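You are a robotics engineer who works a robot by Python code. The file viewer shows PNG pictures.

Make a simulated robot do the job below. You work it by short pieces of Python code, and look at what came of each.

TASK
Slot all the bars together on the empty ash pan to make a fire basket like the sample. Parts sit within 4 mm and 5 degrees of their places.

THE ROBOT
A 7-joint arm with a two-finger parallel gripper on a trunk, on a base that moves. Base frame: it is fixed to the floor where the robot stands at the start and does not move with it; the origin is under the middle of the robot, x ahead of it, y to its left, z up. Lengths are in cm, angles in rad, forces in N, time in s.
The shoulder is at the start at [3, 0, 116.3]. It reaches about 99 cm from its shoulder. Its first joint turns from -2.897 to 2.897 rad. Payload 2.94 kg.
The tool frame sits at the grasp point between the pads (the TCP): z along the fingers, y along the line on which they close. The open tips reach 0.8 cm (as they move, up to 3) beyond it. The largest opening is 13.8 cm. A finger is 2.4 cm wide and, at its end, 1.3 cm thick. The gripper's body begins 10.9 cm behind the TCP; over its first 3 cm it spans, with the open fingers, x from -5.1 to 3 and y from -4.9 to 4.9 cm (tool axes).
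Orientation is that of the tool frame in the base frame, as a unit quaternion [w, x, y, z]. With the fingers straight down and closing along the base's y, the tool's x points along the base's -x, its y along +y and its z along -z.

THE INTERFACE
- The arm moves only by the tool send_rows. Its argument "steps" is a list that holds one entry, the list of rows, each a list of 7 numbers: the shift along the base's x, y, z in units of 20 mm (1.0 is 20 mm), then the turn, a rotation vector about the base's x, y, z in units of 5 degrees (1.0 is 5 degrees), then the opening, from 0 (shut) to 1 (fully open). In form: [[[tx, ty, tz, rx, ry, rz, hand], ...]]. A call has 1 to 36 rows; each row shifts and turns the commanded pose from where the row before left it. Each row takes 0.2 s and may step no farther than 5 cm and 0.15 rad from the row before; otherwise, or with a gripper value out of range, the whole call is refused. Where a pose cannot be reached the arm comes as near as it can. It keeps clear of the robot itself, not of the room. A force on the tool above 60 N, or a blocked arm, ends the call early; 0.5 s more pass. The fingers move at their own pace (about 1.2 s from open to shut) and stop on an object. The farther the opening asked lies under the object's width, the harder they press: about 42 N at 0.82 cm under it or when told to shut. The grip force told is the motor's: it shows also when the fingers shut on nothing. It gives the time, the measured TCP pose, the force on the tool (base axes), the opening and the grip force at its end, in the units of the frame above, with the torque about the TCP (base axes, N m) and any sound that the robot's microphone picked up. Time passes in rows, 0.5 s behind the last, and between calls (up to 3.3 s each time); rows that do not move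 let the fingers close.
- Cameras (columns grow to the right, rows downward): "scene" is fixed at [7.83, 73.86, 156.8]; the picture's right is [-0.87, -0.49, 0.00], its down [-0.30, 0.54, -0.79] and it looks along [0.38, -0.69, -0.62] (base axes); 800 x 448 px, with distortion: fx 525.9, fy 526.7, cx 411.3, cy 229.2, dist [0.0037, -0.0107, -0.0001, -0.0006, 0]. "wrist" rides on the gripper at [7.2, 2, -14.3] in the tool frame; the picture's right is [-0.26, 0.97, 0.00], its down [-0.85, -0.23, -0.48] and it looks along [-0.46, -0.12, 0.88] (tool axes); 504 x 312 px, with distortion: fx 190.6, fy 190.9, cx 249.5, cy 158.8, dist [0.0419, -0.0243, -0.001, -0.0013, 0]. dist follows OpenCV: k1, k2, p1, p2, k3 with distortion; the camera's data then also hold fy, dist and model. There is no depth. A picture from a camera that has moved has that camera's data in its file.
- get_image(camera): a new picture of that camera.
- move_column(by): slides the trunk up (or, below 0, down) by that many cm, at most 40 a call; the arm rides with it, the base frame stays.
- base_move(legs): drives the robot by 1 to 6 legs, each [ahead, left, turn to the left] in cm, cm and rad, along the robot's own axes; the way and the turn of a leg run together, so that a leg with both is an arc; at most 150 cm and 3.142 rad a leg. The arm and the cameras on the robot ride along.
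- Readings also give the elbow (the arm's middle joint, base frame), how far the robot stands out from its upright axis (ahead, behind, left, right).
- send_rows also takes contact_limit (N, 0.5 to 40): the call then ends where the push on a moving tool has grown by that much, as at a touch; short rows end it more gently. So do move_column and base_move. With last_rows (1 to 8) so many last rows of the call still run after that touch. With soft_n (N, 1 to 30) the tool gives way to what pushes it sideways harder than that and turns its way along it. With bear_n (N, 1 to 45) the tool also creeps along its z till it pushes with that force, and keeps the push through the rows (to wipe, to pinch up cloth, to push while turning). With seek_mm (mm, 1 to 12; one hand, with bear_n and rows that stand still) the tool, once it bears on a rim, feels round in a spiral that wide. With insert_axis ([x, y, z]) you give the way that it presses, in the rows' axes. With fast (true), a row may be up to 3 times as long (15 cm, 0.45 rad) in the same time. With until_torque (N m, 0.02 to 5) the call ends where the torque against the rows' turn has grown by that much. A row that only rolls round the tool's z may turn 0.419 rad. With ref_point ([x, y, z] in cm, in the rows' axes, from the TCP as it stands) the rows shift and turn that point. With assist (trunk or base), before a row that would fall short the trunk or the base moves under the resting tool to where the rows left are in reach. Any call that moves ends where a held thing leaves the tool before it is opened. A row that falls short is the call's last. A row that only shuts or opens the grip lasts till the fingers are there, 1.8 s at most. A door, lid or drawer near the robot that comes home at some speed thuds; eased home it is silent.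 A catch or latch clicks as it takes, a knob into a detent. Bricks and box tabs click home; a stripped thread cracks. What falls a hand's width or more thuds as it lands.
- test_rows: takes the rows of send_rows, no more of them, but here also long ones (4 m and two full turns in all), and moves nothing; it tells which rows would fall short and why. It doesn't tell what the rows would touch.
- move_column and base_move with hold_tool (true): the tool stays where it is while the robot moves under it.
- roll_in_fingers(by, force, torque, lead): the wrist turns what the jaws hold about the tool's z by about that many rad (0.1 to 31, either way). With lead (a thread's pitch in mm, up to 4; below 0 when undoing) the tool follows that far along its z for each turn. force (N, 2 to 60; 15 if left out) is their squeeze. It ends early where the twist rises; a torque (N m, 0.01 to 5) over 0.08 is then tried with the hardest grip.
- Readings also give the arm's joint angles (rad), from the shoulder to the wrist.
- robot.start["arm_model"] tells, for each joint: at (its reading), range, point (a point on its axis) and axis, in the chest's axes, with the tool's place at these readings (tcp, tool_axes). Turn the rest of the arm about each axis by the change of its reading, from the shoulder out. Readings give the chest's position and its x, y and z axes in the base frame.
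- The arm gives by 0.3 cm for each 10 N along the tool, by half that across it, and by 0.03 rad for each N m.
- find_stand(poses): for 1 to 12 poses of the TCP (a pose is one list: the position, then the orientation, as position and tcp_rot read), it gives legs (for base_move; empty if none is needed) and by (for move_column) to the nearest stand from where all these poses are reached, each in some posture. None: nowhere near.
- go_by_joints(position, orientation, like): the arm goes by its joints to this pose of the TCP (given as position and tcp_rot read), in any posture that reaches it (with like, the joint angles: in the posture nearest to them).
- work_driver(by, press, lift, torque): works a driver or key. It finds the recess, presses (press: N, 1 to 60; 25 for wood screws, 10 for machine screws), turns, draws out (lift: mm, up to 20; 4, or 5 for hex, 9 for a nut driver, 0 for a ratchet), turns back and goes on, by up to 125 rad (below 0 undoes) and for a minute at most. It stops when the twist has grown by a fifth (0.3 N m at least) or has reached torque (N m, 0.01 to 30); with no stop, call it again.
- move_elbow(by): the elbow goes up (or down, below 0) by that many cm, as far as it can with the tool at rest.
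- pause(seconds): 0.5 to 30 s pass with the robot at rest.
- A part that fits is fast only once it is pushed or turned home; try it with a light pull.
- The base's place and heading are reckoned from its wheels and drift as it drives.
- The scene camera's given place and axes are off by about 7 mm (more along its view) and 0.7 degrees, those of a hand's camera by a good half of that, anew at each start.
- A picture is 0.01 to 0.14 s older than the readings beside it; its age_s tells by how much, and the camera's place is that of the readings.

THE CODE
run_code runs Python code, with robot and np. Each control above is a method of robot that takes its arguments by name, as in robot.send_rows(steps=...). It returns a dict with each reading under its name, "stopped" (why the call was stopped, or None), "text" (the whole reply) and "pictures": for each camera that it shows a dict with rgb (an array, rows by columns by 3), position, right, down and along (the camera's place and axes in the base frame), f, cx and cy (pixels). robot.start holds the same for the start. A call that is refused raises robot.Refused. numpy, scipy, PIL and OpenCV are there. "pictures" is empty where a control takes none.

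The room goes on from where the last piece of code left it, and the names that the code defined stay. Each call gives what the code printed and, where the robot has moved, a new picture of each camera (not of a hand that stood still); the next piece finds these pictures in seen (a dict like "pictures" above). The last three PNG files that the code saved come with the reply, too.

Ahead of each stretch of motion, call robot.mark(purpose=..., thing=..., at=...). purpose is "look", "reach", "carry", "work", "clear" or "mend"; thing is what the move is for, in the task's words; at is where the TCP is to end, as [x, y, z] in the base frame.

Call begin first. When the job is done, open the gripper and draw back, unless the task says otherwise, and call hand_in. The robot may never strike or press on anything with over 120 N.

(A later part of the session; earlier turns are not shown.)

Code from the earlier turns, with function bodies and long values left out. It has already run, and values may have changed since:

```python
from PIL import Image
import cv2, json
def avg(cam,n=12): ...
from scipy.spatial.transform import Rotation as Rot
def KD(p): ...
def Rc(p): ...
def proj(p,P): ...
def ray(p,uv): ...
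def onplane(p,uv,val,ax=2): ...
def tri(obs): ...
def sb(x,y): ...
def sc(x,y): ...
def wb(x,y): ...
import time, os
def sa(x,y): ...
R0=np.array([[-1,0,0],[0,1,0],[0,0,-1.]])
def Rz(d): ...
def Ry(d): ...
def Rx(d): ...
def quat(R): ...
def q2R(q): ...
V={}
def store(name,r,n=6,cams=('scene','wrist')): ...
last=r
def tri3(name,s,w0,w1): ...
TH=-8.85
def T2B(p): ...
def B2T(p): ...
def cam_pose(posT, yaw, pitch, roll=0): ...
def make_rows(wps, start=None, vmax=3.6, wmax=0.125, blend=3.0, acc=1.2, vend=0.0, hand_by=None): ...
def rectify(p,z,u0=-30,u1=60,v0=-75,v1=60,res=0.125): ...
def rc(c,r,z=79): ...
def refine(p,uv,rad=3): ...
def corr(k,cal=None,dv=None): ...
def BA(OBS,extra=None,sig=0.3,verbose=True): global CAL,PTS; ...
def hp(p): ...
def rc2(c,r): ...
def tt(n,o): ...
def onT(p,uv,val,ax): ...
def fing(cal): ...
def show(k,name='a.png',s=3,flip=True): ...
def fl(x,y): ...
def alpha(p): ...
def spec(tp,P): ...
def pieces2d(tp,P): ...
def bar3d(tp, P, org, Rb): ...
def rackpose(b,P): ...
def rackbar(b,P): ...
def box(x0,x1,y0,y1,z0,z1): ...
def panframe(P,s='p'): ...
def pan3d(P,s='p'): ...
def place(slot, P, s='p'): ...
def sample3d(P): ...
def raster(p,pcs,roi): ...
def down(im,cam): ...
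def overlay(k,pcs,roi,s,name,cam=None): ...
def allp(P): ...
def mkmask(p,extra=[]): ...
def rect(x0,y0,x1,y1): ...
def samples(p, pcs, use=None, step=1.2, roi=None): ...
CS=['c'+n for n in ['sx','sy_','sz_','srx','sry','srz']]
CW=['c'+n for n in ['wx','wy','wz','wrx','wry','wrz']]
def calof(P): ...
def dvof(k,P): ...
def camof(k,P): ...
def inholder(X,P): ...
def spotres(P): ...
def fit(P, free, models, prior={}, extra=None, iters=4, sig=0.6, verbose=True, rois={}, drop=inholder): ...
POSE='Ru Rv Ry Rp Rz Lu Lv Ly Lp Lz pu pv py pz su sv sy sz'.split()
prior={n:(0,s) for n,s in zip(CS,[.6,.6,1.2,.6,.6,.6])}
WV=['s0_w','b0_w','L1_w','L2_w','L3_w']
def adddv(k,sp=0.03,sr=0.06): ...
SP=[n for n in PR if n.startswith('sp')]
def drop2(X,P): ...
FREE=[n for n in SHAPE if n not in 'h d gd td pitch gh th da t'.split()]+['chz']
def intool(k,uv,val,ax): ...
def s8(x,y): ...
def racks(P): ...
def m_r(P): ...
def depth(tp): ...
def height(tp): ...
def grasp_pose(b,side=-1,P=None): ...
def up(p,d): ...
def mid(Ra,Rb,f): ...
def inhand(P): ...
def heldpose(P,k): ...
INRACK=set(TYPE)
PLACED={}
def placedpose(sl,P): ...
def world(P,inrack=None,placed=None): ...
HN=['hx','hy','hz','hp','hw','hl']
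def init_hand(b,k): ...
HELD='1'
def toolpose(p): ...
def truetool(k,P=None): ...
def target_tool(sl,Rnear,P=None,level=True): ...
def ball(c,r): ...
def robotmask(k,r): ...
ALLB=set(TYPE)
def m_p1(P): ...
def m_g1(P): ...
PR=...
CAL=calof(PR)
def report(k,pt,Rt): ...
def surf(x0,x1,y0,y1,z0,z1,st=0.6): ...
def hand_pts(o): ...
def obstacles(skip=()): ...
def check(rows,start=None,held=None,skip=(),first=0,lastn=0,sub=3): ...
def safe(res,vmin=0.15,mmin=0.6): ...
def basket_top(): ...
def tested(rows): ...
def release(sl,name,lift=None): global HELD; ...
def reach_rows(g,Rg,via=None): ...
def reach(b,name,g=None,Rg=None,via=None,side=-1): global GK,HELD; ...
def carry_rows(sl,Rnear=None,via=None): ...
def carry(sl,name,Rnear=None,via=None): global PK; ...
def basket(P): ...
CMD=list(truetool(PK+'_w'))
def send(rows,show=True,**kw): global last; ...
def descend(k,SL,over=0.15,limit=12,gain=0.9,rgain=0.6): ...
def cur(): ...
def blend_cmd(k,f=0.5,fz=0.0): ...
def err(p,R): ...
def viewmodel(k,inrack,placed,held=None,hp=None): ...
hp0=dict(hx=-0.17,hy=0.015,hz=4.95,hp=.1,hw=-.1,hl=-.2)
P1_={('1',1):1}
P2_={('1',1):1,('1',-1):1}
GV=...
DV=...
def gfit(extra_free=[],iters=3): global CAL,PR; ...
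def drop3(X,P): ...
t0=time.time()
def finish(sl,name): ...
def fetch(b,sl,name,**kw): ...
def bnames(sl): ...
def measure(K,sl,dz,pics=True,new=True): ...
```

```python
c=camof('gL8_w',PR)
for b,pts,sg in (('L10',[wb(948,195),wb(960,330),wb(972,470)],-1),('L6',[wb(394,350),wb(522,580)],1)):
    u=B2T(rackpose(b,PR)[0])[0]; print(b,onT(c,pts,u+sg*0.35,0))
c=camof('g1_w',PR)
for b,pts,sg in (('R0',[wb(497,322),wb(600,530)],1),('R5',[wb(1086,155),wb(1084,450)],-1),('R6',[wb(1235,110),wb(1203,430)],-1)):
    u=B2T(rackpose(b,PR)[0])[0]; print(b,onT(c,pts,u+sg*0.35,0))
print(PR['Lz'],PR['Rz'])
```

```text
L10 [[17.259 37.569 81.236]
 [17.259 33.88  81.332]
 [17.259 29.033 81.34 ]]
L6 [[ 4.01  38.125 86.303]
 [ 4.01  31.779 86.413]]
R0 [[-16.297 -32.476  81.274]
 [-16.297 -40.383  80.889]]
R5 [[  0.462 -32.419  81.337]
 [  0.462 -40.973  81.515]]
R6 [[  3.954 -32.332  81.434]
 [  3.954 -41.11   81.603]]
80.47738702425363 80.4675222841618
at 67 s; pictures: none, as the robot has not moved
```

```python
def descend(k,SL,over=0.15,limit=12,gain=0.85,rgain=0.3):
    p,R=truetool(k); pt,Rt=target_tool(SL,R); d=pt-p; d[2]-=over; d[:2]*=gain
    print('true-cmd',((p-CMD[0])@Rz(TH)).round(2),(np.degrees(Rot.from_matrix(R@CMD[1].T).as_rotvec())@Rz(TH)).round(2))
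    rv=np.degrees(Rot.from_matrix(Rt@R.T).as_rotvec())*rgain
    st=np.array([.25,.4,.5,.5,.5,.45,.3,.15]); st=st/st.sum(); lat=np.zeros(len(st)); lat[:2]=[.75,.25]
    rows=[[d[0]*l/2,d[1]*l/2,d[2]*s/2]+list(rv*l/5)+[0] for s,l in zip(st,lat)]+[[0]*7]*2
    send([[float(x) for x in r_] for r_ in rows],contact_limit=limit); print(err(pt,Rt),'mean force',last.get('mean force'),last['contact_force'])
    measure('d%s%d'%SL,SL,0.0)
finish(('2',1),'second bar of layer 2')
ok=fetch('L7',('G',1),'first grate bar')
```

```text
true-cmd [-0.02  0.05  0.15] [ 0.04 -0.04  0.2 ]
{'stopped': None, 'position': [57.03, 2.63, 96.23], 'torque': [0.02, 0.0, 0.0], 'opening': 1.88} read-cmd [ 0.1   0.18 -0.02  0.25  0.07  0.08] []
18 {('finger', 'rack', 'v'): 0.28, ('finger', 'L7', 'v'): 0.65, ('finger', 'L6', 'v'): 0.8, ('finger', '2/1', 'MOVING'): 1.86, ('finger', '2/1', 'v'): 1.89}
{'stopped': None, 'position': [69.46, 28.42, 85.1], 'torque': [-0.02, 0.03, 0.04], 'opening': 0.61} read-cmd [ 0.28  0.11  0.12  0.01 -0.16 -0.05] []
read err [0.28 0.11 0.12] [ 0.01 -0.16 -0.05] q [ 0.26  1.27  1.14  1.63  1.87 -1.14 -0.19] [-0.11, -0.12, -0.16] elbow [55.73, -0.86, 125.81]
from rack: [ 0.094 -0.075  4.51 ] pitch 0.03 yaw -0.11 dv [ 0.045 -0.046 -0.115 -0.043  0.031  0.064]
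[('gL7_w', 1236, 0.168, 0.008)] last step 0.004
hx=0.089(0.010) hy=-0.011(0.010) hz=4.518(0.034) hp=0.084(0.142) hw=-0.131(0.060) hl=0.045(0.141)
true-cmd [ 0.07 -0.09  0.01] [-0.03 -0.07 -0.11]
17 {('finger', 'rack', 'v'): 0.68, ('finger', 'L6', 'v'): 1.39}
{'stopped': None, 'position': [59.46, -5.48, 96.71], 'torque': [0.02, -0.02, 0.06], 'opening': 0.61} read-cmd [ 0.2   0.1  -0.05  0.1  -0.12 -0.04] []
read err [ 0.2   0.1  -0.05] [ 0.1  -0.12 -0.04] q [ 1.34  1.06  1.49  2.13  1.98 -1.25 -0.72] [0.09, 0.27, -2.6] elbow [32.1, -24.73, 134.05]
pG1 [(731, 0.093, 0.0), (449, 0.064, 0.0)] dv [-0.09 -0.05 -0.01 -0.01  0.14 -0.01] hand [ 0.07  0.    4.56  0.01 -0.   -0.06] pan [-1.017 -1.84   0.591]
bar vs place (T) [ 0.152  0.036 -0.07 ] yaw -0.26 pitch -0.10
at 78 s; pictures: scene, wrist, a.png
```

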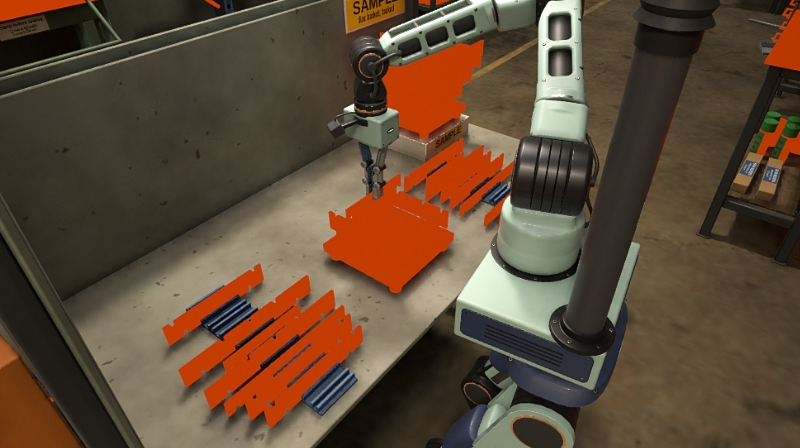

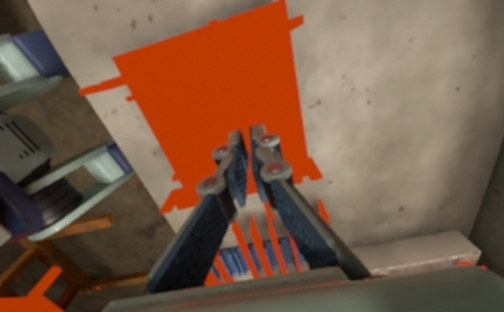

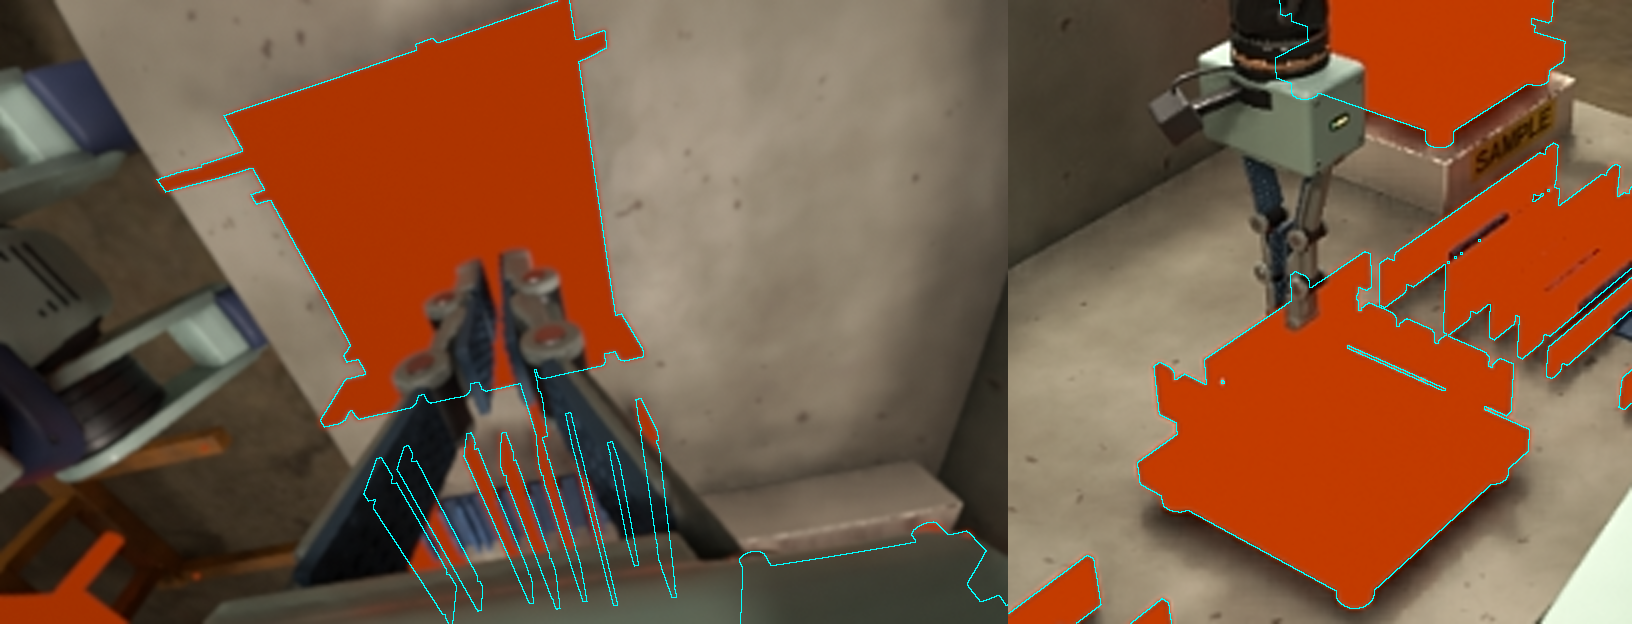

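```python
def seated(sl):
    o,Rb=heldpose(PR,'d%s%d_w'%sl); o2,R2=place(sl,PR); d=o-o2
    fz=(last.get('mean force') or last['contact_force'])[2]
    ok=abs(d[2])<0.13 and np.abs(d[:2]).max()<0.2 and abs(Rb[2,0])<0.01 and fz>-2.5 and 0.45<last['opening']<0.7
    print('SEATED' if ok else 'NOT SEATED',sl); return ok
def step(sl,name,nxt=None,**kw):
    descend(PK+'_w',sl)
    if seated(sl):
        finish(sl,name)
        if nxt: return fetch(*nxt,**kw)
step(('G',1),'first grate bar',('L5',('G',0),'second grate bar'))
```

```text
true-cmd [ 0.16  0.05 -0.03] [-0.03 -0.02 -0.12]
{'stopped': None, 'position': [59.37, -5.54, 93.79], 'torque': [0.09, -0.04, 0.08], 'opening': 0.61} read-cmd [ 0.25  0.07  0.11  0.07 -0.15 -0.11] []
read err [ 0.11  0.03 -0.01] [ 0.03 -0.22 -0.17] q [ 1.32  1.09  1.42  2.15  1.92 -1.2  -0.69] mean force [-0.17, -0.25, -1.29] [0.2, 0.2, -1.9]
dG1 [(811, 0.094, 0.0), (405, 0.071, 0.0)] dv [-0.01 -0.03 -0.09 -0.1  -0.09  0.01] hand [ 0.07  0.02  4.55  0.   -0.03  0.04] pan [-1.008 -1.851  0.583]
bar vs place (T) [-0.011 -0.032 -0.029] yaw -0.21 pitch -0.09
SEATED ('G', 1)
true-cmd [0.09 0.01 0.08] [-0.04 -0.22 -0.19]
{'stopped': None, 'position': [59.32, -5.51, 97.1], 'torque': [-0.01, 0.01, 0.02], 'opening': 1.88} read-cmd [ 0.14  0.09  0.05  0.09 -0.02 -0.  ] []
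16 {('finger', 'rack', 'v'): 0.28, ('finger', 'L5', 'v'): 0.65, ('finger', 'L4', 'v'): 0.8, ('finger', 'L6', 'v'): 0.8, ('finger', 'G/1', 'v'): 1.9, ('finger', 'G/1', 'MOVING'): 1.91}
{'stopped': None, 'position': [62.49, 29.6, 84.97], 'torque': [-0.04, 0.03, -0.03], 'opening': 0.59} read-cmd [ 0.19  0.26 -0.01  0.01 -0.16 -0.05] []
read err [ 0.19  0.26 -0.01] [ 0.01 -0.16 -0.05] q [ 0.27  1.21  1.15  1.85  1.83 -1.09  0.01] [-0.21, 0.17, 0.09] elbow [55.08, -1.3, 127.9]
from rack: [ 0.049 -0.075  4.55 ] pitch 0.04 yaw -0.16 dv [-0.029 -0.037  0.059  0.099  0.067  0.037]
[('gL5_w', 1389, 0.178, 0.003)] last step 0.003
hx=0.008(0.010) hy=-0.003(0.010) hz=4.550(0.031) hp=0.088(0.141) hw=-0.089(0.061) hl=-0.004(0.141)
true-cmd [ 0.08 -0.04  0.05] [-0.05  0.03 -0.16]
17 {('finger', 'rack', 'v'): 0.69, ('finger', 'L6', 'v'): 1.38, ('finger', 'L4', 'v'): 1.4, ('finger', 'G/1', 'v'): 2.22}
{'stopped': None, 'position': [55.78, -4.83, 96.94], 'torque': [0.02, 0.05, -0.01], 'opening': 0.59} read-cmd [ 0.04  0.15  0.14  0.16  0.08 -0.08] []
read err [0.04 0.15 0.14] [ 0.16  0.08 -0.08] q [ 1.42  1.08  1.57  2.25  1.97 -1.27 -0.66] [0.0, 0.31, -2.77] elbow [29.42, -25.6, 133.41]
pG0 [(732, 0.075, 0.0), (384, 0.059, 0.0)] dv [-0.01  0.11  0.   -0.02  0.03  0.05] hand [-0.01  0.01  4.55  0.09  0.01 -0.02] pan [-1.024 -1.851  0.573]
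placed offsets {'2/-1': [0.04, -0.08, 0.0, 0.13, 0.07, -0.41], '2/1': [-0.03, 0.04, 0.0, 0.28, 0.01, 0.86]}
bar vs place (T) [-0.009  0.152  0.187] yaw -0.17 pitch -0.00
at 90 s; pictures: scene, wrist, a.png
```

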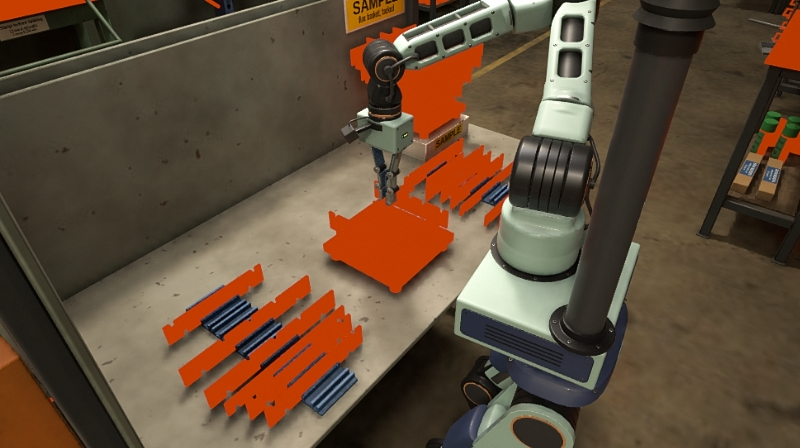

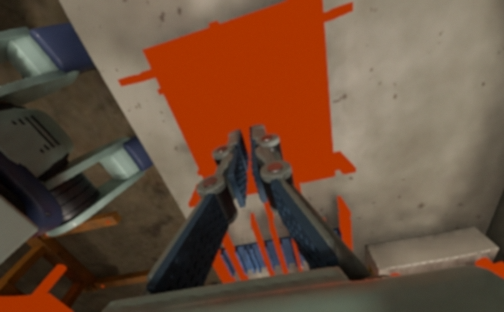

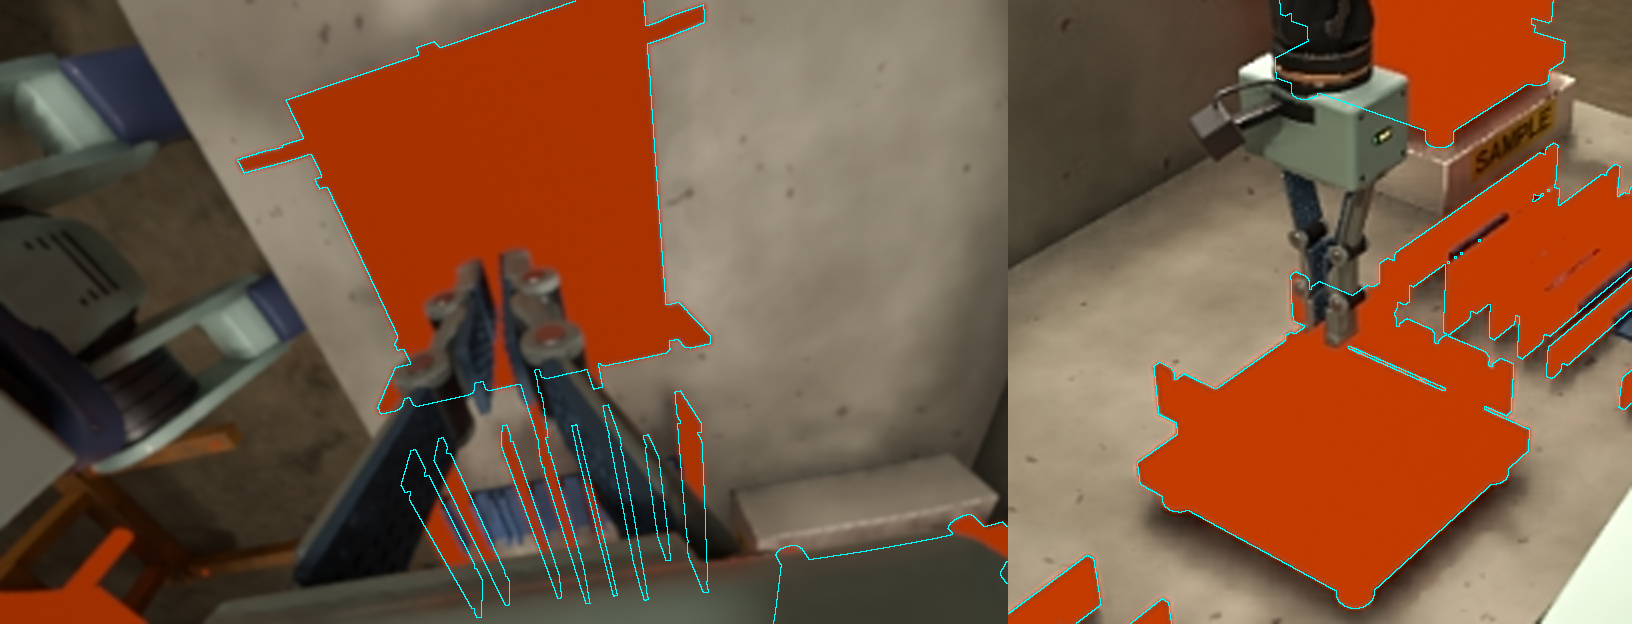

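```python
step(('G',0),'second grate bar')
store('c1',last,4); t,R=np.array(last['position']),q2R(last['tcp_rot'])
def wire(k,boxes,roi,s,name):
    p=camof(k,PR); x0,y0,x1,y1=roi
    a=cv2.resize(V[k]['rgb'][y0:y1,x0:x1].astype(np.float32),((x1-x0)*s,(y1-y0)*s),interpolation=cv2.INTER_CUBIC).clip(0,255).astype(np.uint8)
    for X in boxes:
        uv=((proj(p,X)-[x0,y0]+.5)*s).astype(int)
        for i in range(8):
            for b in (1,2,4):
                if not i&b: cv2.line(a,tuple(map(int,uv[i])),tuple(map(int,uv[i|b])),(0,255,255),1)
    Image.fromarray(a).save(name)
wire('c1_s',[t+box(*b)@R.T for b in ((-5.1,3.2,-5,5,-18.5,-10.9),(3,10.5,0,4.5,-18,-12.5),(-4.5,4.5,-4.5,4.5,-32,-18.5))],(320,10,440,220),6,'b.png')
for b in ('R7','R8','R6'):
    g,Rg=grasp_pose(b); print(b,check(reach_rows(g,Rg)))
```

```text
true-cmd [-0.02  0.17  0.19] [-0.01  0.19 -0.08]
{'stopped': None, 'position': [55.76, -4.95, 93.78], 'torque': [0.0, 0.02, 0.01], 'opening': 0.59} read-cmd [ 0.04  0.16  0.32  0.16  0.14 -0.05] []
read err [ 0.06  0.01 -0.02] [ 0.16  0.06 -0.08] q [ 1.4   1.1   1.48  2.26  1.89 -1.21 -0.64] mean force [-0.72, 0.5, 5.36] [-1.4, 0.0, 5.6]
dG0 [(747, 0.077, 0.0), (375, 0.058, 0.0)] dv [-0.    0.05 -0.04 -0.14 -0.04 -0.04] hand [-0.    0.02  4.55  0.09 -0.03  0.03] pan [-1.033 -1.848  0.575]
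placed offsets {'2/-1': [0.03, -0.09, 0.0, 0.07, 0.06, -0.51]}
bar vs place (T) [ 0.007 -0.032  0.028] yaw -0.12 pitch 0.04
SEATED ('G', 0)
true-cmd [-0.04  0.11  0.37] [ 0.04  0.04 -0.12]
{'stopped': None, 'position': [55.77, -4.97, 97.25], 'torque': [0.02, -0.03, -0.02], 'opening': 1.89} read-cmd [ 0.07  0.08  0.2   0.14  0.11 -0.06] []
R7 {('finger', 'rack', 'v'): 0.27, ('finger', 'R7', 'v'): 0.65, ('finger', 'R8', 'v'): 0.8, ('finger', 'R6', 'v'): 0.8, ('body', 'sample', 'v'): 1.07, ('body', 'sample', 'MOVING'): 1.22, ('finger', 'G/0', 'MOVING'): 1.88, ('finger', 'G/0', 'v'): 1.9, ('finger', 'G/1', 'MOVING'): 1.94, ('finger', 'G/1', 'v'): 2.0, ('finger', 'sample', 'v'): 2.15}
R8 {('body', 'sample', 'MOVING'): 0.0, ('body', 'sample', 'v'): 0.0, ('finger', 'sample', 'MOVING'): 0.08, ('finger', 'sample', 'v'): 0.11, ('finger', 'R8', 'v'): 0.65, ('finger', 'rack', 'v'): 0.77, ('finger', 'R7', 'v'): 0.84, ('finger', 'block', 'v'): 1.58, ('finger', 'G/0', 'MOVING'): 1.87, ('finger', 'G/0', 'v'): 1.89, ('finger', 'G/1', 'MOVING'): 1.9, ('finger', 'G/1', 'v'): 1.98, ('cam', 'sample', 'v'): 2.2}
R6 {('finger', 'R6', 'v'): 0.65, ('finger', 'rack', 'v'): 0.77, ('finger', 'R5', 'v'): 0.84, ('finger', 'R7', 'v'): 0.84, ('finger', 'G/0', 'MOVING'): 1.91, ('finger', 'G/0', 'v'): 1.91, ('finger', 'G/1', 'MOVING'): 1.99, ('finger', 'G/1', 'v'): 2.01}
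at 94 s; pictures: scene, wrist, a.png, b.png
```

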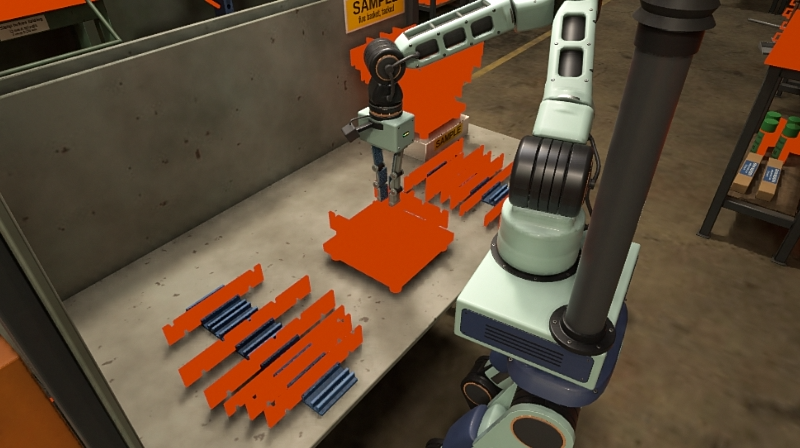

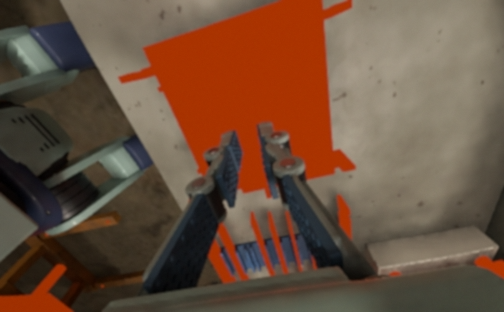

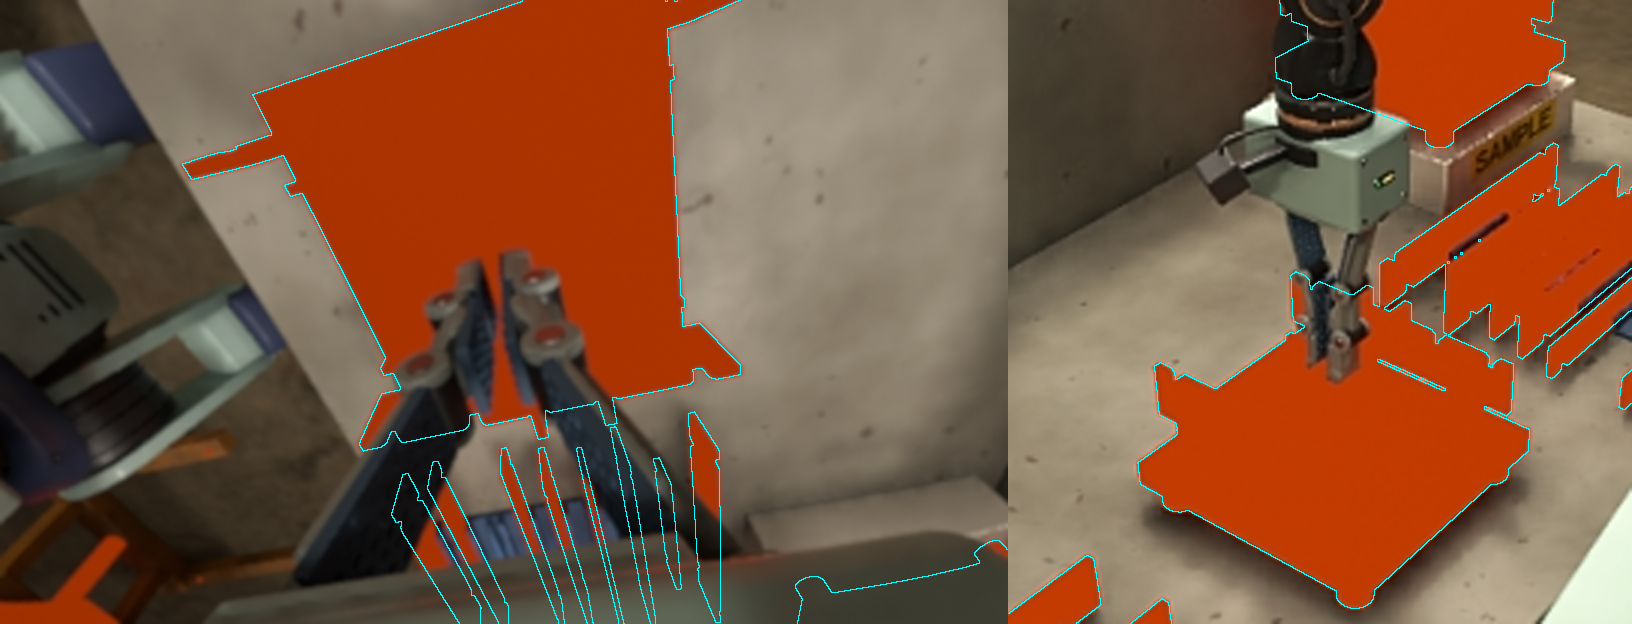

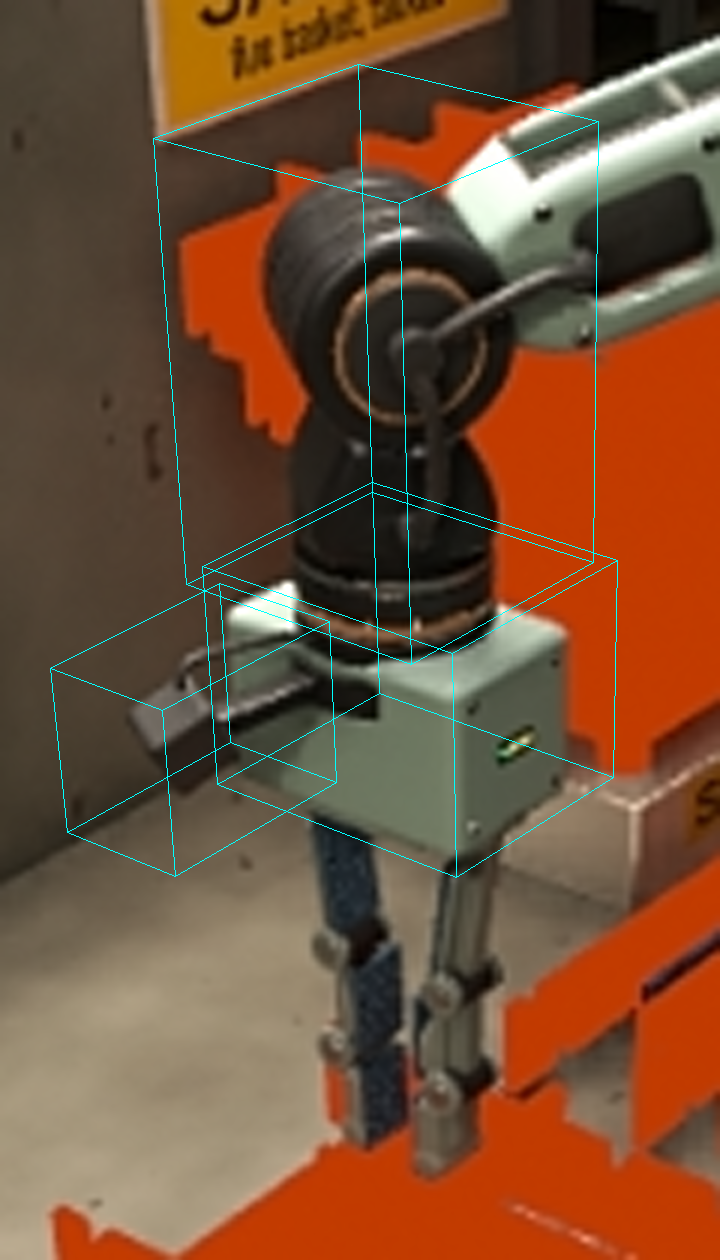

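```python
ok=fetch('R7',('G',-1),'third grate bar')
```

```text
16 {('finger', 'rack', 'v'): 0.27, ('finger', 'R7', 'v'): 0.65, ('finger', 'R8', 'v'): 0.8, ('finger', 'R6', 'v'): 0.8, ('body', 'sample', 'v'): 1.07, ('body', 'sample', 'MOVING'): 1.22, ('finger', 'G/0', 'MOVING'): 1.88, ('finger', 'G/0', 'v'): 1.9, ('finger', 'G/1', 'MOVING'): 1.94, ('finger', 'G/1', 'v'): 2.0, ('finger', 'sample', 'v'): 2.15}
{'stopped': None, 'position': [59.13, -40.69, 85.23], 'torque': [-0.01, 0.01, 0.04], 'opening': 0.6} read-cmd [ 0.06  0.04  0.26  0.06  0.25 -0.1 ] []
read err [0.06 0.04 0.26] [ 0.06  0.25 -0.1 ] q [ 1.51  1.42  1.27  1.35  1.78 -1.32 -1.63] [0.35, -0.19, -0.03] elbow [26.4, -30.49, 120.47]
from rack: [-0.14   0.033  4.662] pitch -0.13 yaw -0.12 dv [ 0.022  0.149 -0.081  0.127 -0.091 -0.042]
[('gR7_w', 1445, 0.1, 0.01)] last step 0.002
hx=-0.148(0.010) hy=0.010(0.009) hz=4.668(0.031) hp=-0.096(0.140) hw=-0.030(0.057) hl=-0.159(0.143)
true-cmd [-0.02  0.13  0.16] [ 0.13  0.18 -0.12]
18 {('finger', 'rack', 'v'): 0.7, ('body', 'sample', 'v'): 1.06, ('body', 'sample', 'MOVING'): 1.15, ('finger', 'R6', 'v'): 1.41, ('finger', 'R8', 'v'): 1.41, ('finger', 'sample', 'v'): 2.12, ('finger', 'G/0', 'v'): 2.3, ('finger', 'sample', 'MOVING'): 2.31}
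{'stopped': None, 'position': [52.1, -4.2, 97.02], 'torque': [-0.02, -0.01, 0.03], 'opening': 0.6} read-cmd [-0.08  0.1   0.11  0.05  0.02 -0.13] []
read err [-0.08  0.1   0.11] [ 0.05  0.02 -0.13] q [ 1.51  1.01  1.6   2.36  2.   -1.2  -0.65] [-0.2, 0.16, -2.27] elbow [26.11, -25.18, 135.37]
pG-1 [(634, 0.098, 0.0), (396, 0.078, 0.0)] dv [-0.02 -0.03 -0.03 -0.12  0.05  0.02] hand [-0.15  0.01  4.7  -0.02 -0.01 -0.01] pan [-1.025 -1.86   0.573]
placed offsets {'2/1': [-0.04, 0.03, -0.01, 0.3, 0.0, 0.54]}
bar vs place (T) [-0.076  0.025  0.08 ] yaw -0.18 pitch -0.06
at 102 s; pictures: scene, wrist, a.png
```

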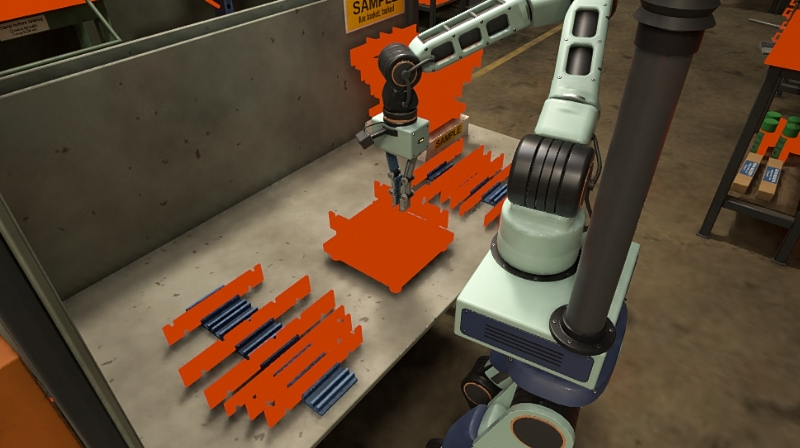

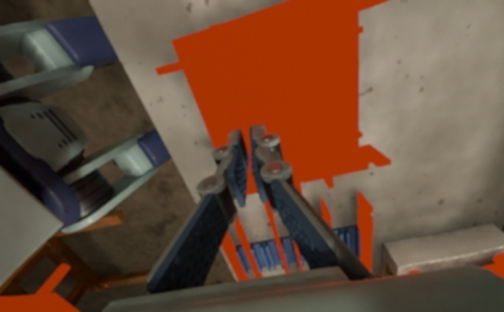

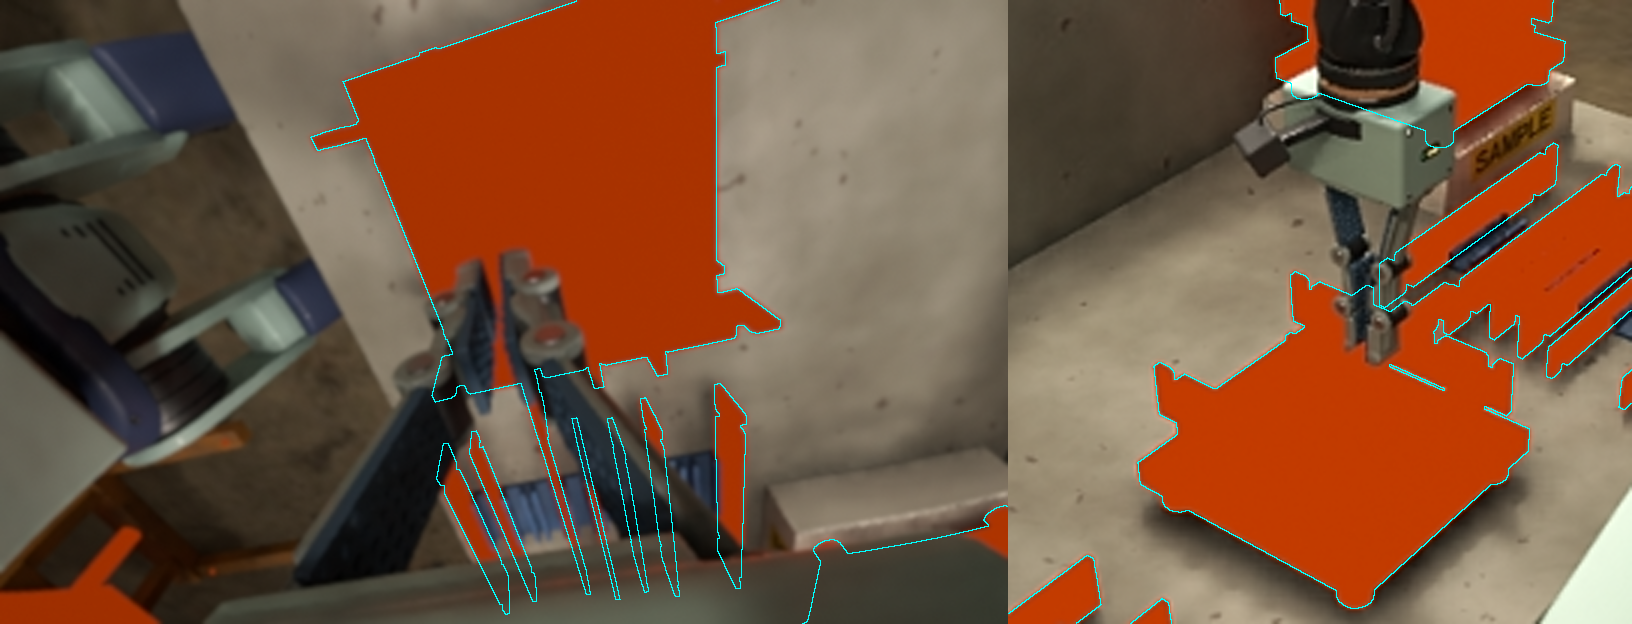

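```python
step(('G',-1),'third grate bar',('L9',('3',1),'first bar of layer 3'))
```

```text
true-cmd [-0.07  0.02  0.11] [-0.14  0.07 -0.16]
{'stopped': None, 'position': [52.26, -4.24, 93.9], 'torque': [0.01, 0.04, 0.04], 'opening': 0.6} read-cmd [ 0.03  0.11  0.22  0.03  0.08 -0.1 ] []
read err [ 0.09  0.09 -0.05] [ 0.13  0.17 -0.07] q [ 1.47  1.04  1.49  2.37  1.92 -1.15 -0.61] mean force [-0.97, -0.44, 5.64] [-1.0, -0.2, 7.0]
dG-1 [(670, 0.085, 0.0), (361, 0.062, 0.0)] dv [-0.07  0.01 -0.01 -0.05  0.02  0.03] hand [-0.15  0.02  4.7  -0.01 -0.01  0.02] pan [-1.03  -1.857  0.566]
bar vs place (T) [ 0.039 -0.006 -0.018] yaw -0.04 pitch -0.04
SEATED ('G', -1)
true-cmd [-0.02  0.02  0.25] [-0.14  0.07 -0.09]
{'stopped': None, 'position': [52.24, -4.34, 97.05], 'torque': [-0.01, 0.02, 0.02], 'opening': 1.86} read-cmd [ 0.04 -0.01  0.    0.03  0.12 -0.05] []
17 {('finger', 'L9', 'v'): 0.65, ('finger', 'rack', 'v'): 0.78, ('finger', 'G/-1', 'MOVING'): 1.85, ('finger', 'G/-1', 'v'): 1.87, ('finger', 'G/0', 'MOVING'): 1.87, ('finger', 'G/0', 'v'): 1.94, ('finger', 'G/1', 'MOVING'): 2.16}
{'stopped': None, 'position': [76.24, 27.38, 85.39], 'torque': [0.0, -0.02, 0.01], 'opening': 0.62} read-cmd [ 0.17  0.07 -0.09  0.16  0.01 -0.05] []
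read err [ 0.17  0.07 -0.09] [ 0.16  0.01 -0.05] q [ 0.22  1.34  1.15  1.36  1.91 -1.22 -0.39] [0.39, -0.04, 0.02] elbow [56.24, 0.55, 123.3]
from rack: [-0.032 -0.032  4.934] pitch -0.13 yaw 0.09 dv [-0.186  0.062 -0.033  0.004  0.031  0.094]
[('gL9_w', 813, 0.106, 0.002)] last step 0.006
hx=0.023(0.024) hy=-0.007(0.008) hz=4.960(0.035) hp=-0.055(0.140) hw=-0.088(0.042) hl=0.071(0.104)
true-cmd [ 0.03  0.02 -0.07] [0.13 0.01 0.09]
17 {('finger', 'rack', 'v'): 1.16}
{'stopped': None, 'position': [64.27, -6.05, 97.17], 'torque': [-0.03, 0.01, 0.01], 'opening': 0.62} read-cmd [ 0.18  0.2  -0.04  0.18  0.17 -0.06] []
read err [ 0.18  0.2  -0.04] [ 0.18  0.17 -0.06] q [ 1.23  1.06  1.43  1.96  2.01 -1.26 -0.79] [0.06, 0.53, -4.17] elbow [35.06, -23.64, 133.81]
p31 [(714, 0.089, 0.0), (556, 0.082, 0.0)] dv [-0.01 -0.03 -0.05 -0.09  0.05  0.07] hand [ 0.03  0.01  4.94 -0.13  0.04  0.07] pan [-1.013 -1.846  0.573]
bar vs place (T) [ 0.009  0.034 -0.061] yaw -0.14 pitch 0.01
at 115 s; pictures: scene, wrist, a.png
```

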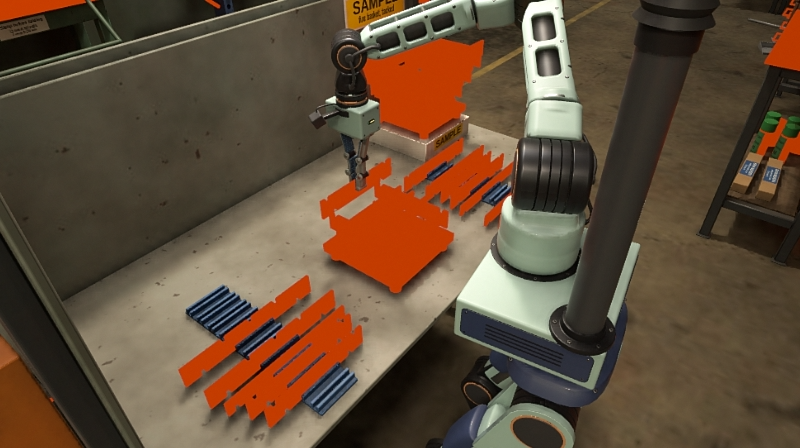

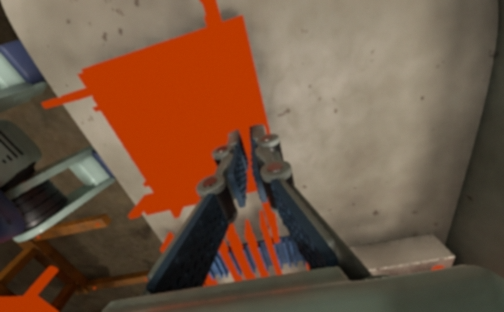

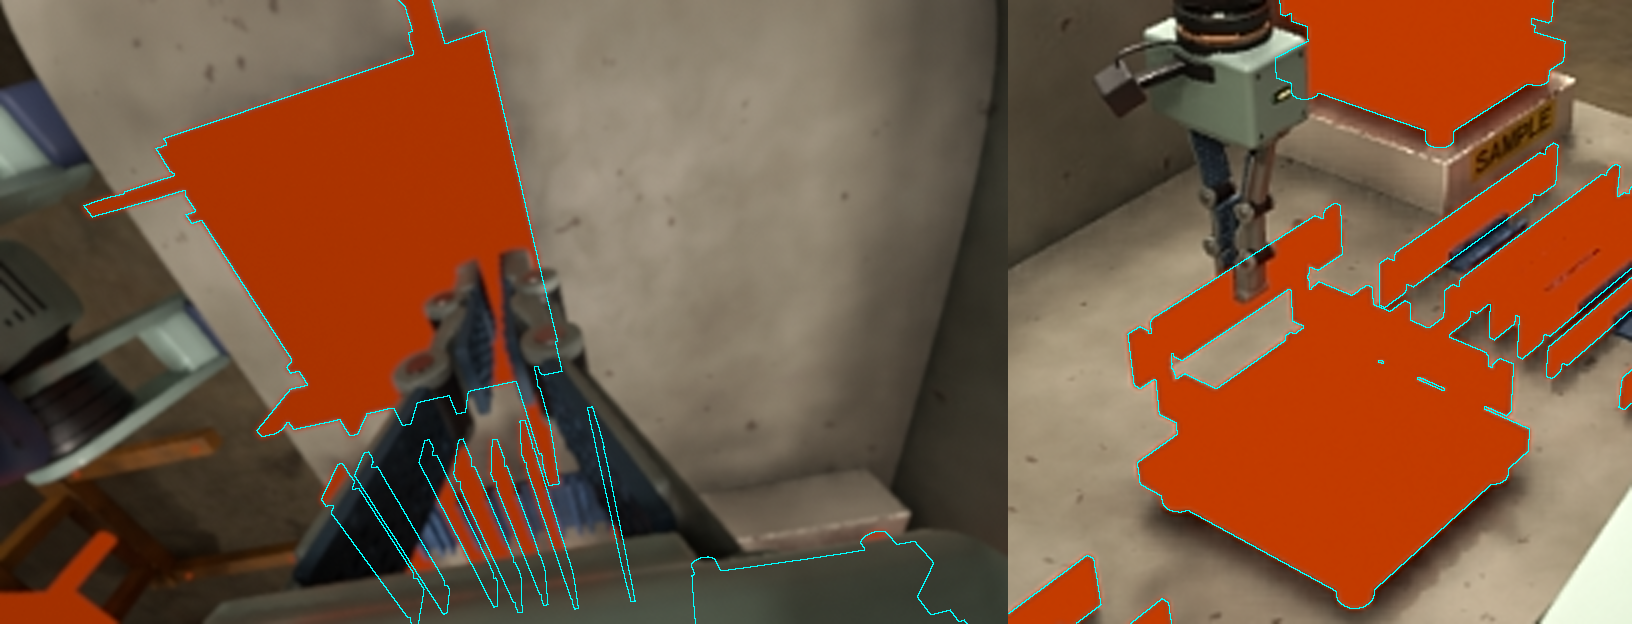

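```python
step(('3',1),'first bar of layer 3',('L1',('3',-1),'second bar of layer 3'))
```

```text
true-cmd [ 0.02  0.03 -0.09] [ 0.08  0.16 -0.01]
{'stopped': None, 'position': [64.26, -6.18, 94.18], 'torque': [0.11, -0.03, -0.07], 'opening': 0.62} read-cmd [ 0.2   0.1   0.06  0.11  0.13 -0.11] []
read err [ 0.19  0.07 -0.  ] [ 0.03  0.08 -0.2 ] q [ 1.21  1.11  1.38  1.98  1.94 -1.23 -0.76] mean force [-0.13, -0.45, 0.16] [0.6, -0.9, 0.5]
d31 [(783, 0.094, 0.0), (451, 0.071, 0.0)] dv [-0.08 -0.   -0.08 -0.08  0.09  0.06] hand [ 0.05  0.01  4.93 -0.12 -0.    0.02] pan [-1.006 -1.845  0.566]
bar vs place (T) [-0.025  0.025  0.001] yaw -0.10 pitch -0.01
SEATED ('3', 1)
true-cmd [0.   0.04 0.06] [ 0.06  0.07 -0.06]
{'stopped': None, 'position': [64.15, -6.16, 98.64], 'torque': [0.04, 0.02, -0.02], 'opening': 1.88} read-cmd [ 0.09  0.08  0.19  0.07  0.09 -0.15] []
17 {('finger', 'L1', 'v'): 0.65, ('finger', 'rack', 'v'): 0.78, ('finger', 'L2', 'v'): 0.84, ('finger', '3/1', 'MOVING'): 1.84, ('finger', '3/1', 'v'): 1.86}
{'stopped': None, 'position': [48.46, 31.33, 85.58], 'torque': [-0.02, 0.04, 0.02], 'opening': 0.61} read-cmd [ 0.01 -0.07  0.1   0.22  0.26  0.03] []
read err [ 0.01 -0.07  0.1 ] [0.22 0.26 0.03] q [ 0.15  1.03  1.1   2.2   1.81 -0.9   0.41] [-0.17, 0.27, 0.19] elbow [53.22, 3.37, 133.56]
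from rack: [ 0.136 -0.043  4.999] pitch -0.1 yaw -0.12 dv [ 0.006 -0.041 -0.024 -0.084 -0.145 -0.036]
[('gL1_w', 1102, 0.181, 0.014)] last step 0.012
hx=0.134(0.030) hy=-0.019(0.008) hz=5.051(0.036) hp=-0.082(0.141) hw=-0.064(0.044) hl=0.637(0.109)
true-cmd [ 0.05 -0.14 -0.  ] [ 0.1   0.07 -0.12]
18 {('finger', 'rack', 'v'): 1.15, ('finger', 'L2', 'v'): 1.47}
{'stopped': None, 'position': [47.33, -3.81, 97.3], 'torque': [-0.02, 0.02, 0.02], 'opening': 0.61} read-cmd [ 0.03  0.08  0.   -0.2  -0.02 -0.  ] []
read err [0.03 0.08 0.  ] [-0.2  -0.02 -0.  ] q [ 1.64  1.13  1.74  2.51  1.95 -1.31 -0.57] [0.08, 0.18, -4.61] elbow [22.15, -27.81, 131.87]
p3-1 [(876, 0.081, 0.0), (456, 0.065, 0.0)] dv [-0.03  0.    0.09 -0.03  0.    0.06] hand [ 0.12  0.    5.05 -0.13  0.04  0.09] pan [-1.023 -1.853  0.551]
placed offsets {'3/1': [0.01, -0.08, 0.0, -0.04, 0.0, -0.94]}
bar vs place (T) [ 0.066 -0.12  -0.075] yaw 0.06 pitch -0.18
at 127 s; pictures: scene, wrist, a.png
```

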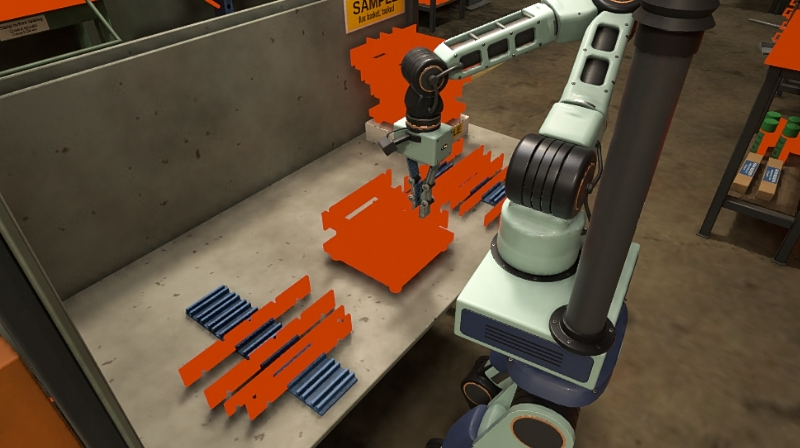

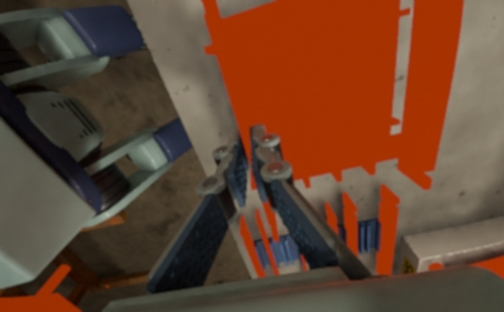

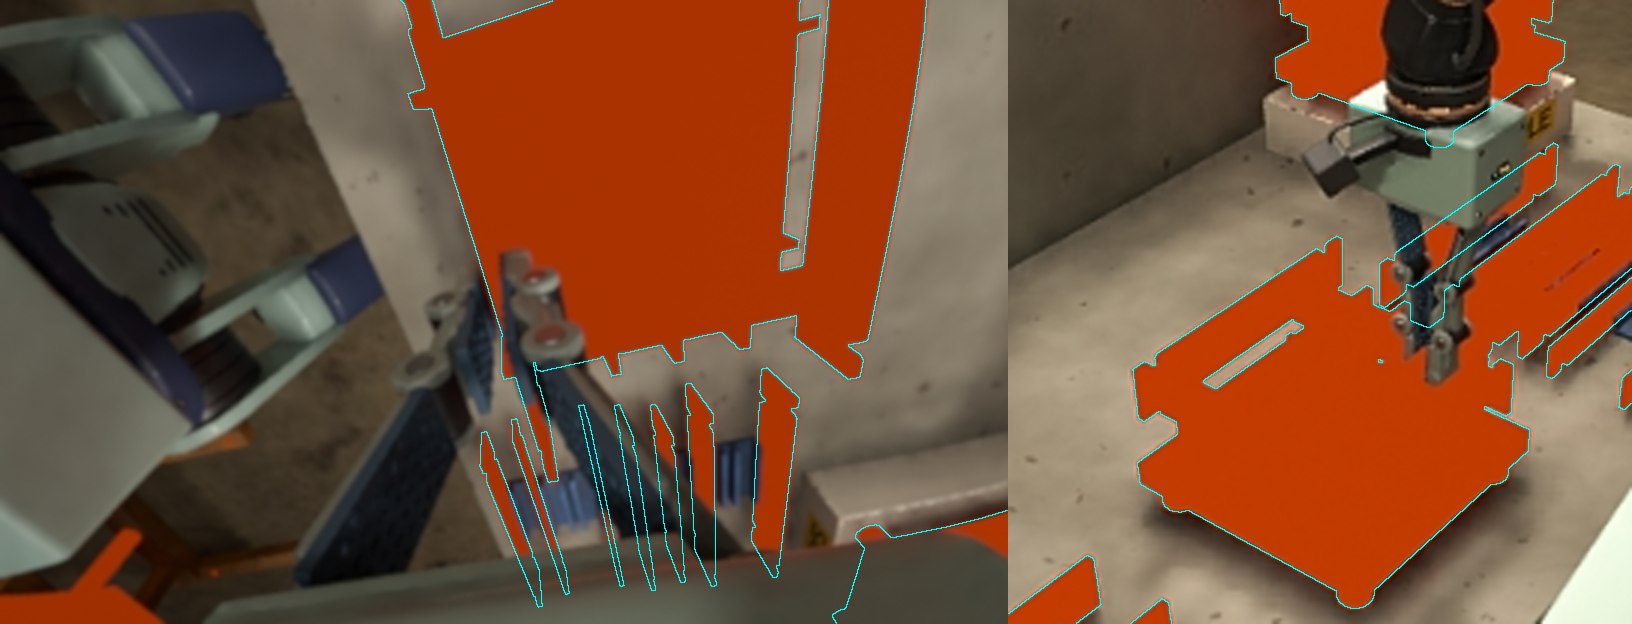

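```python
step(('3',-1),'second bar of layer 3',('L2',('4',1),'first bar of layer 4'))
```

```text
true-cmd [ 0.03 -0.1  -0.07] [-0.14  0.04  0.15]
{'stopped': None, 'position': [47.49, -3.84, 94.45], 'torque': [0.02, 0.03, 0.08], 'opening': 0.61} read-cmd [ 0.21 -0.02  0.23 -0.18 -0.09  0.25] []
read err [0.18 0.07 0.15] [-0.16 -0.49  0.15] q [ 1.61  1.17  1.64  2.53  1.85 -1.28 -0.53] mean force [-1.25, -0.63, -4.16] [-1.2, -0.3, -3.1]
d3-1 [(895, 0.079, 0.0), (372, 0.058, 0.0)] dv [-0.02 -0.04 -0.17 -0.   -0.   -0.02] hand [ 0.12  0.01  5.06 -0.16  0.03  0.08] pan [-1.04  -1.848  0.562]
placed offsets {'3/1': [-0.0, -0.1, 0.01, -0.05, 0.01, -1.04]}
bar vs place (T) [ 0.095 -0.019 -0.034] yaw 0.11 pitch -0.13
NOT SEATED ('3', -1)
at 130 s; pictures: scene, wrist, a.png
```

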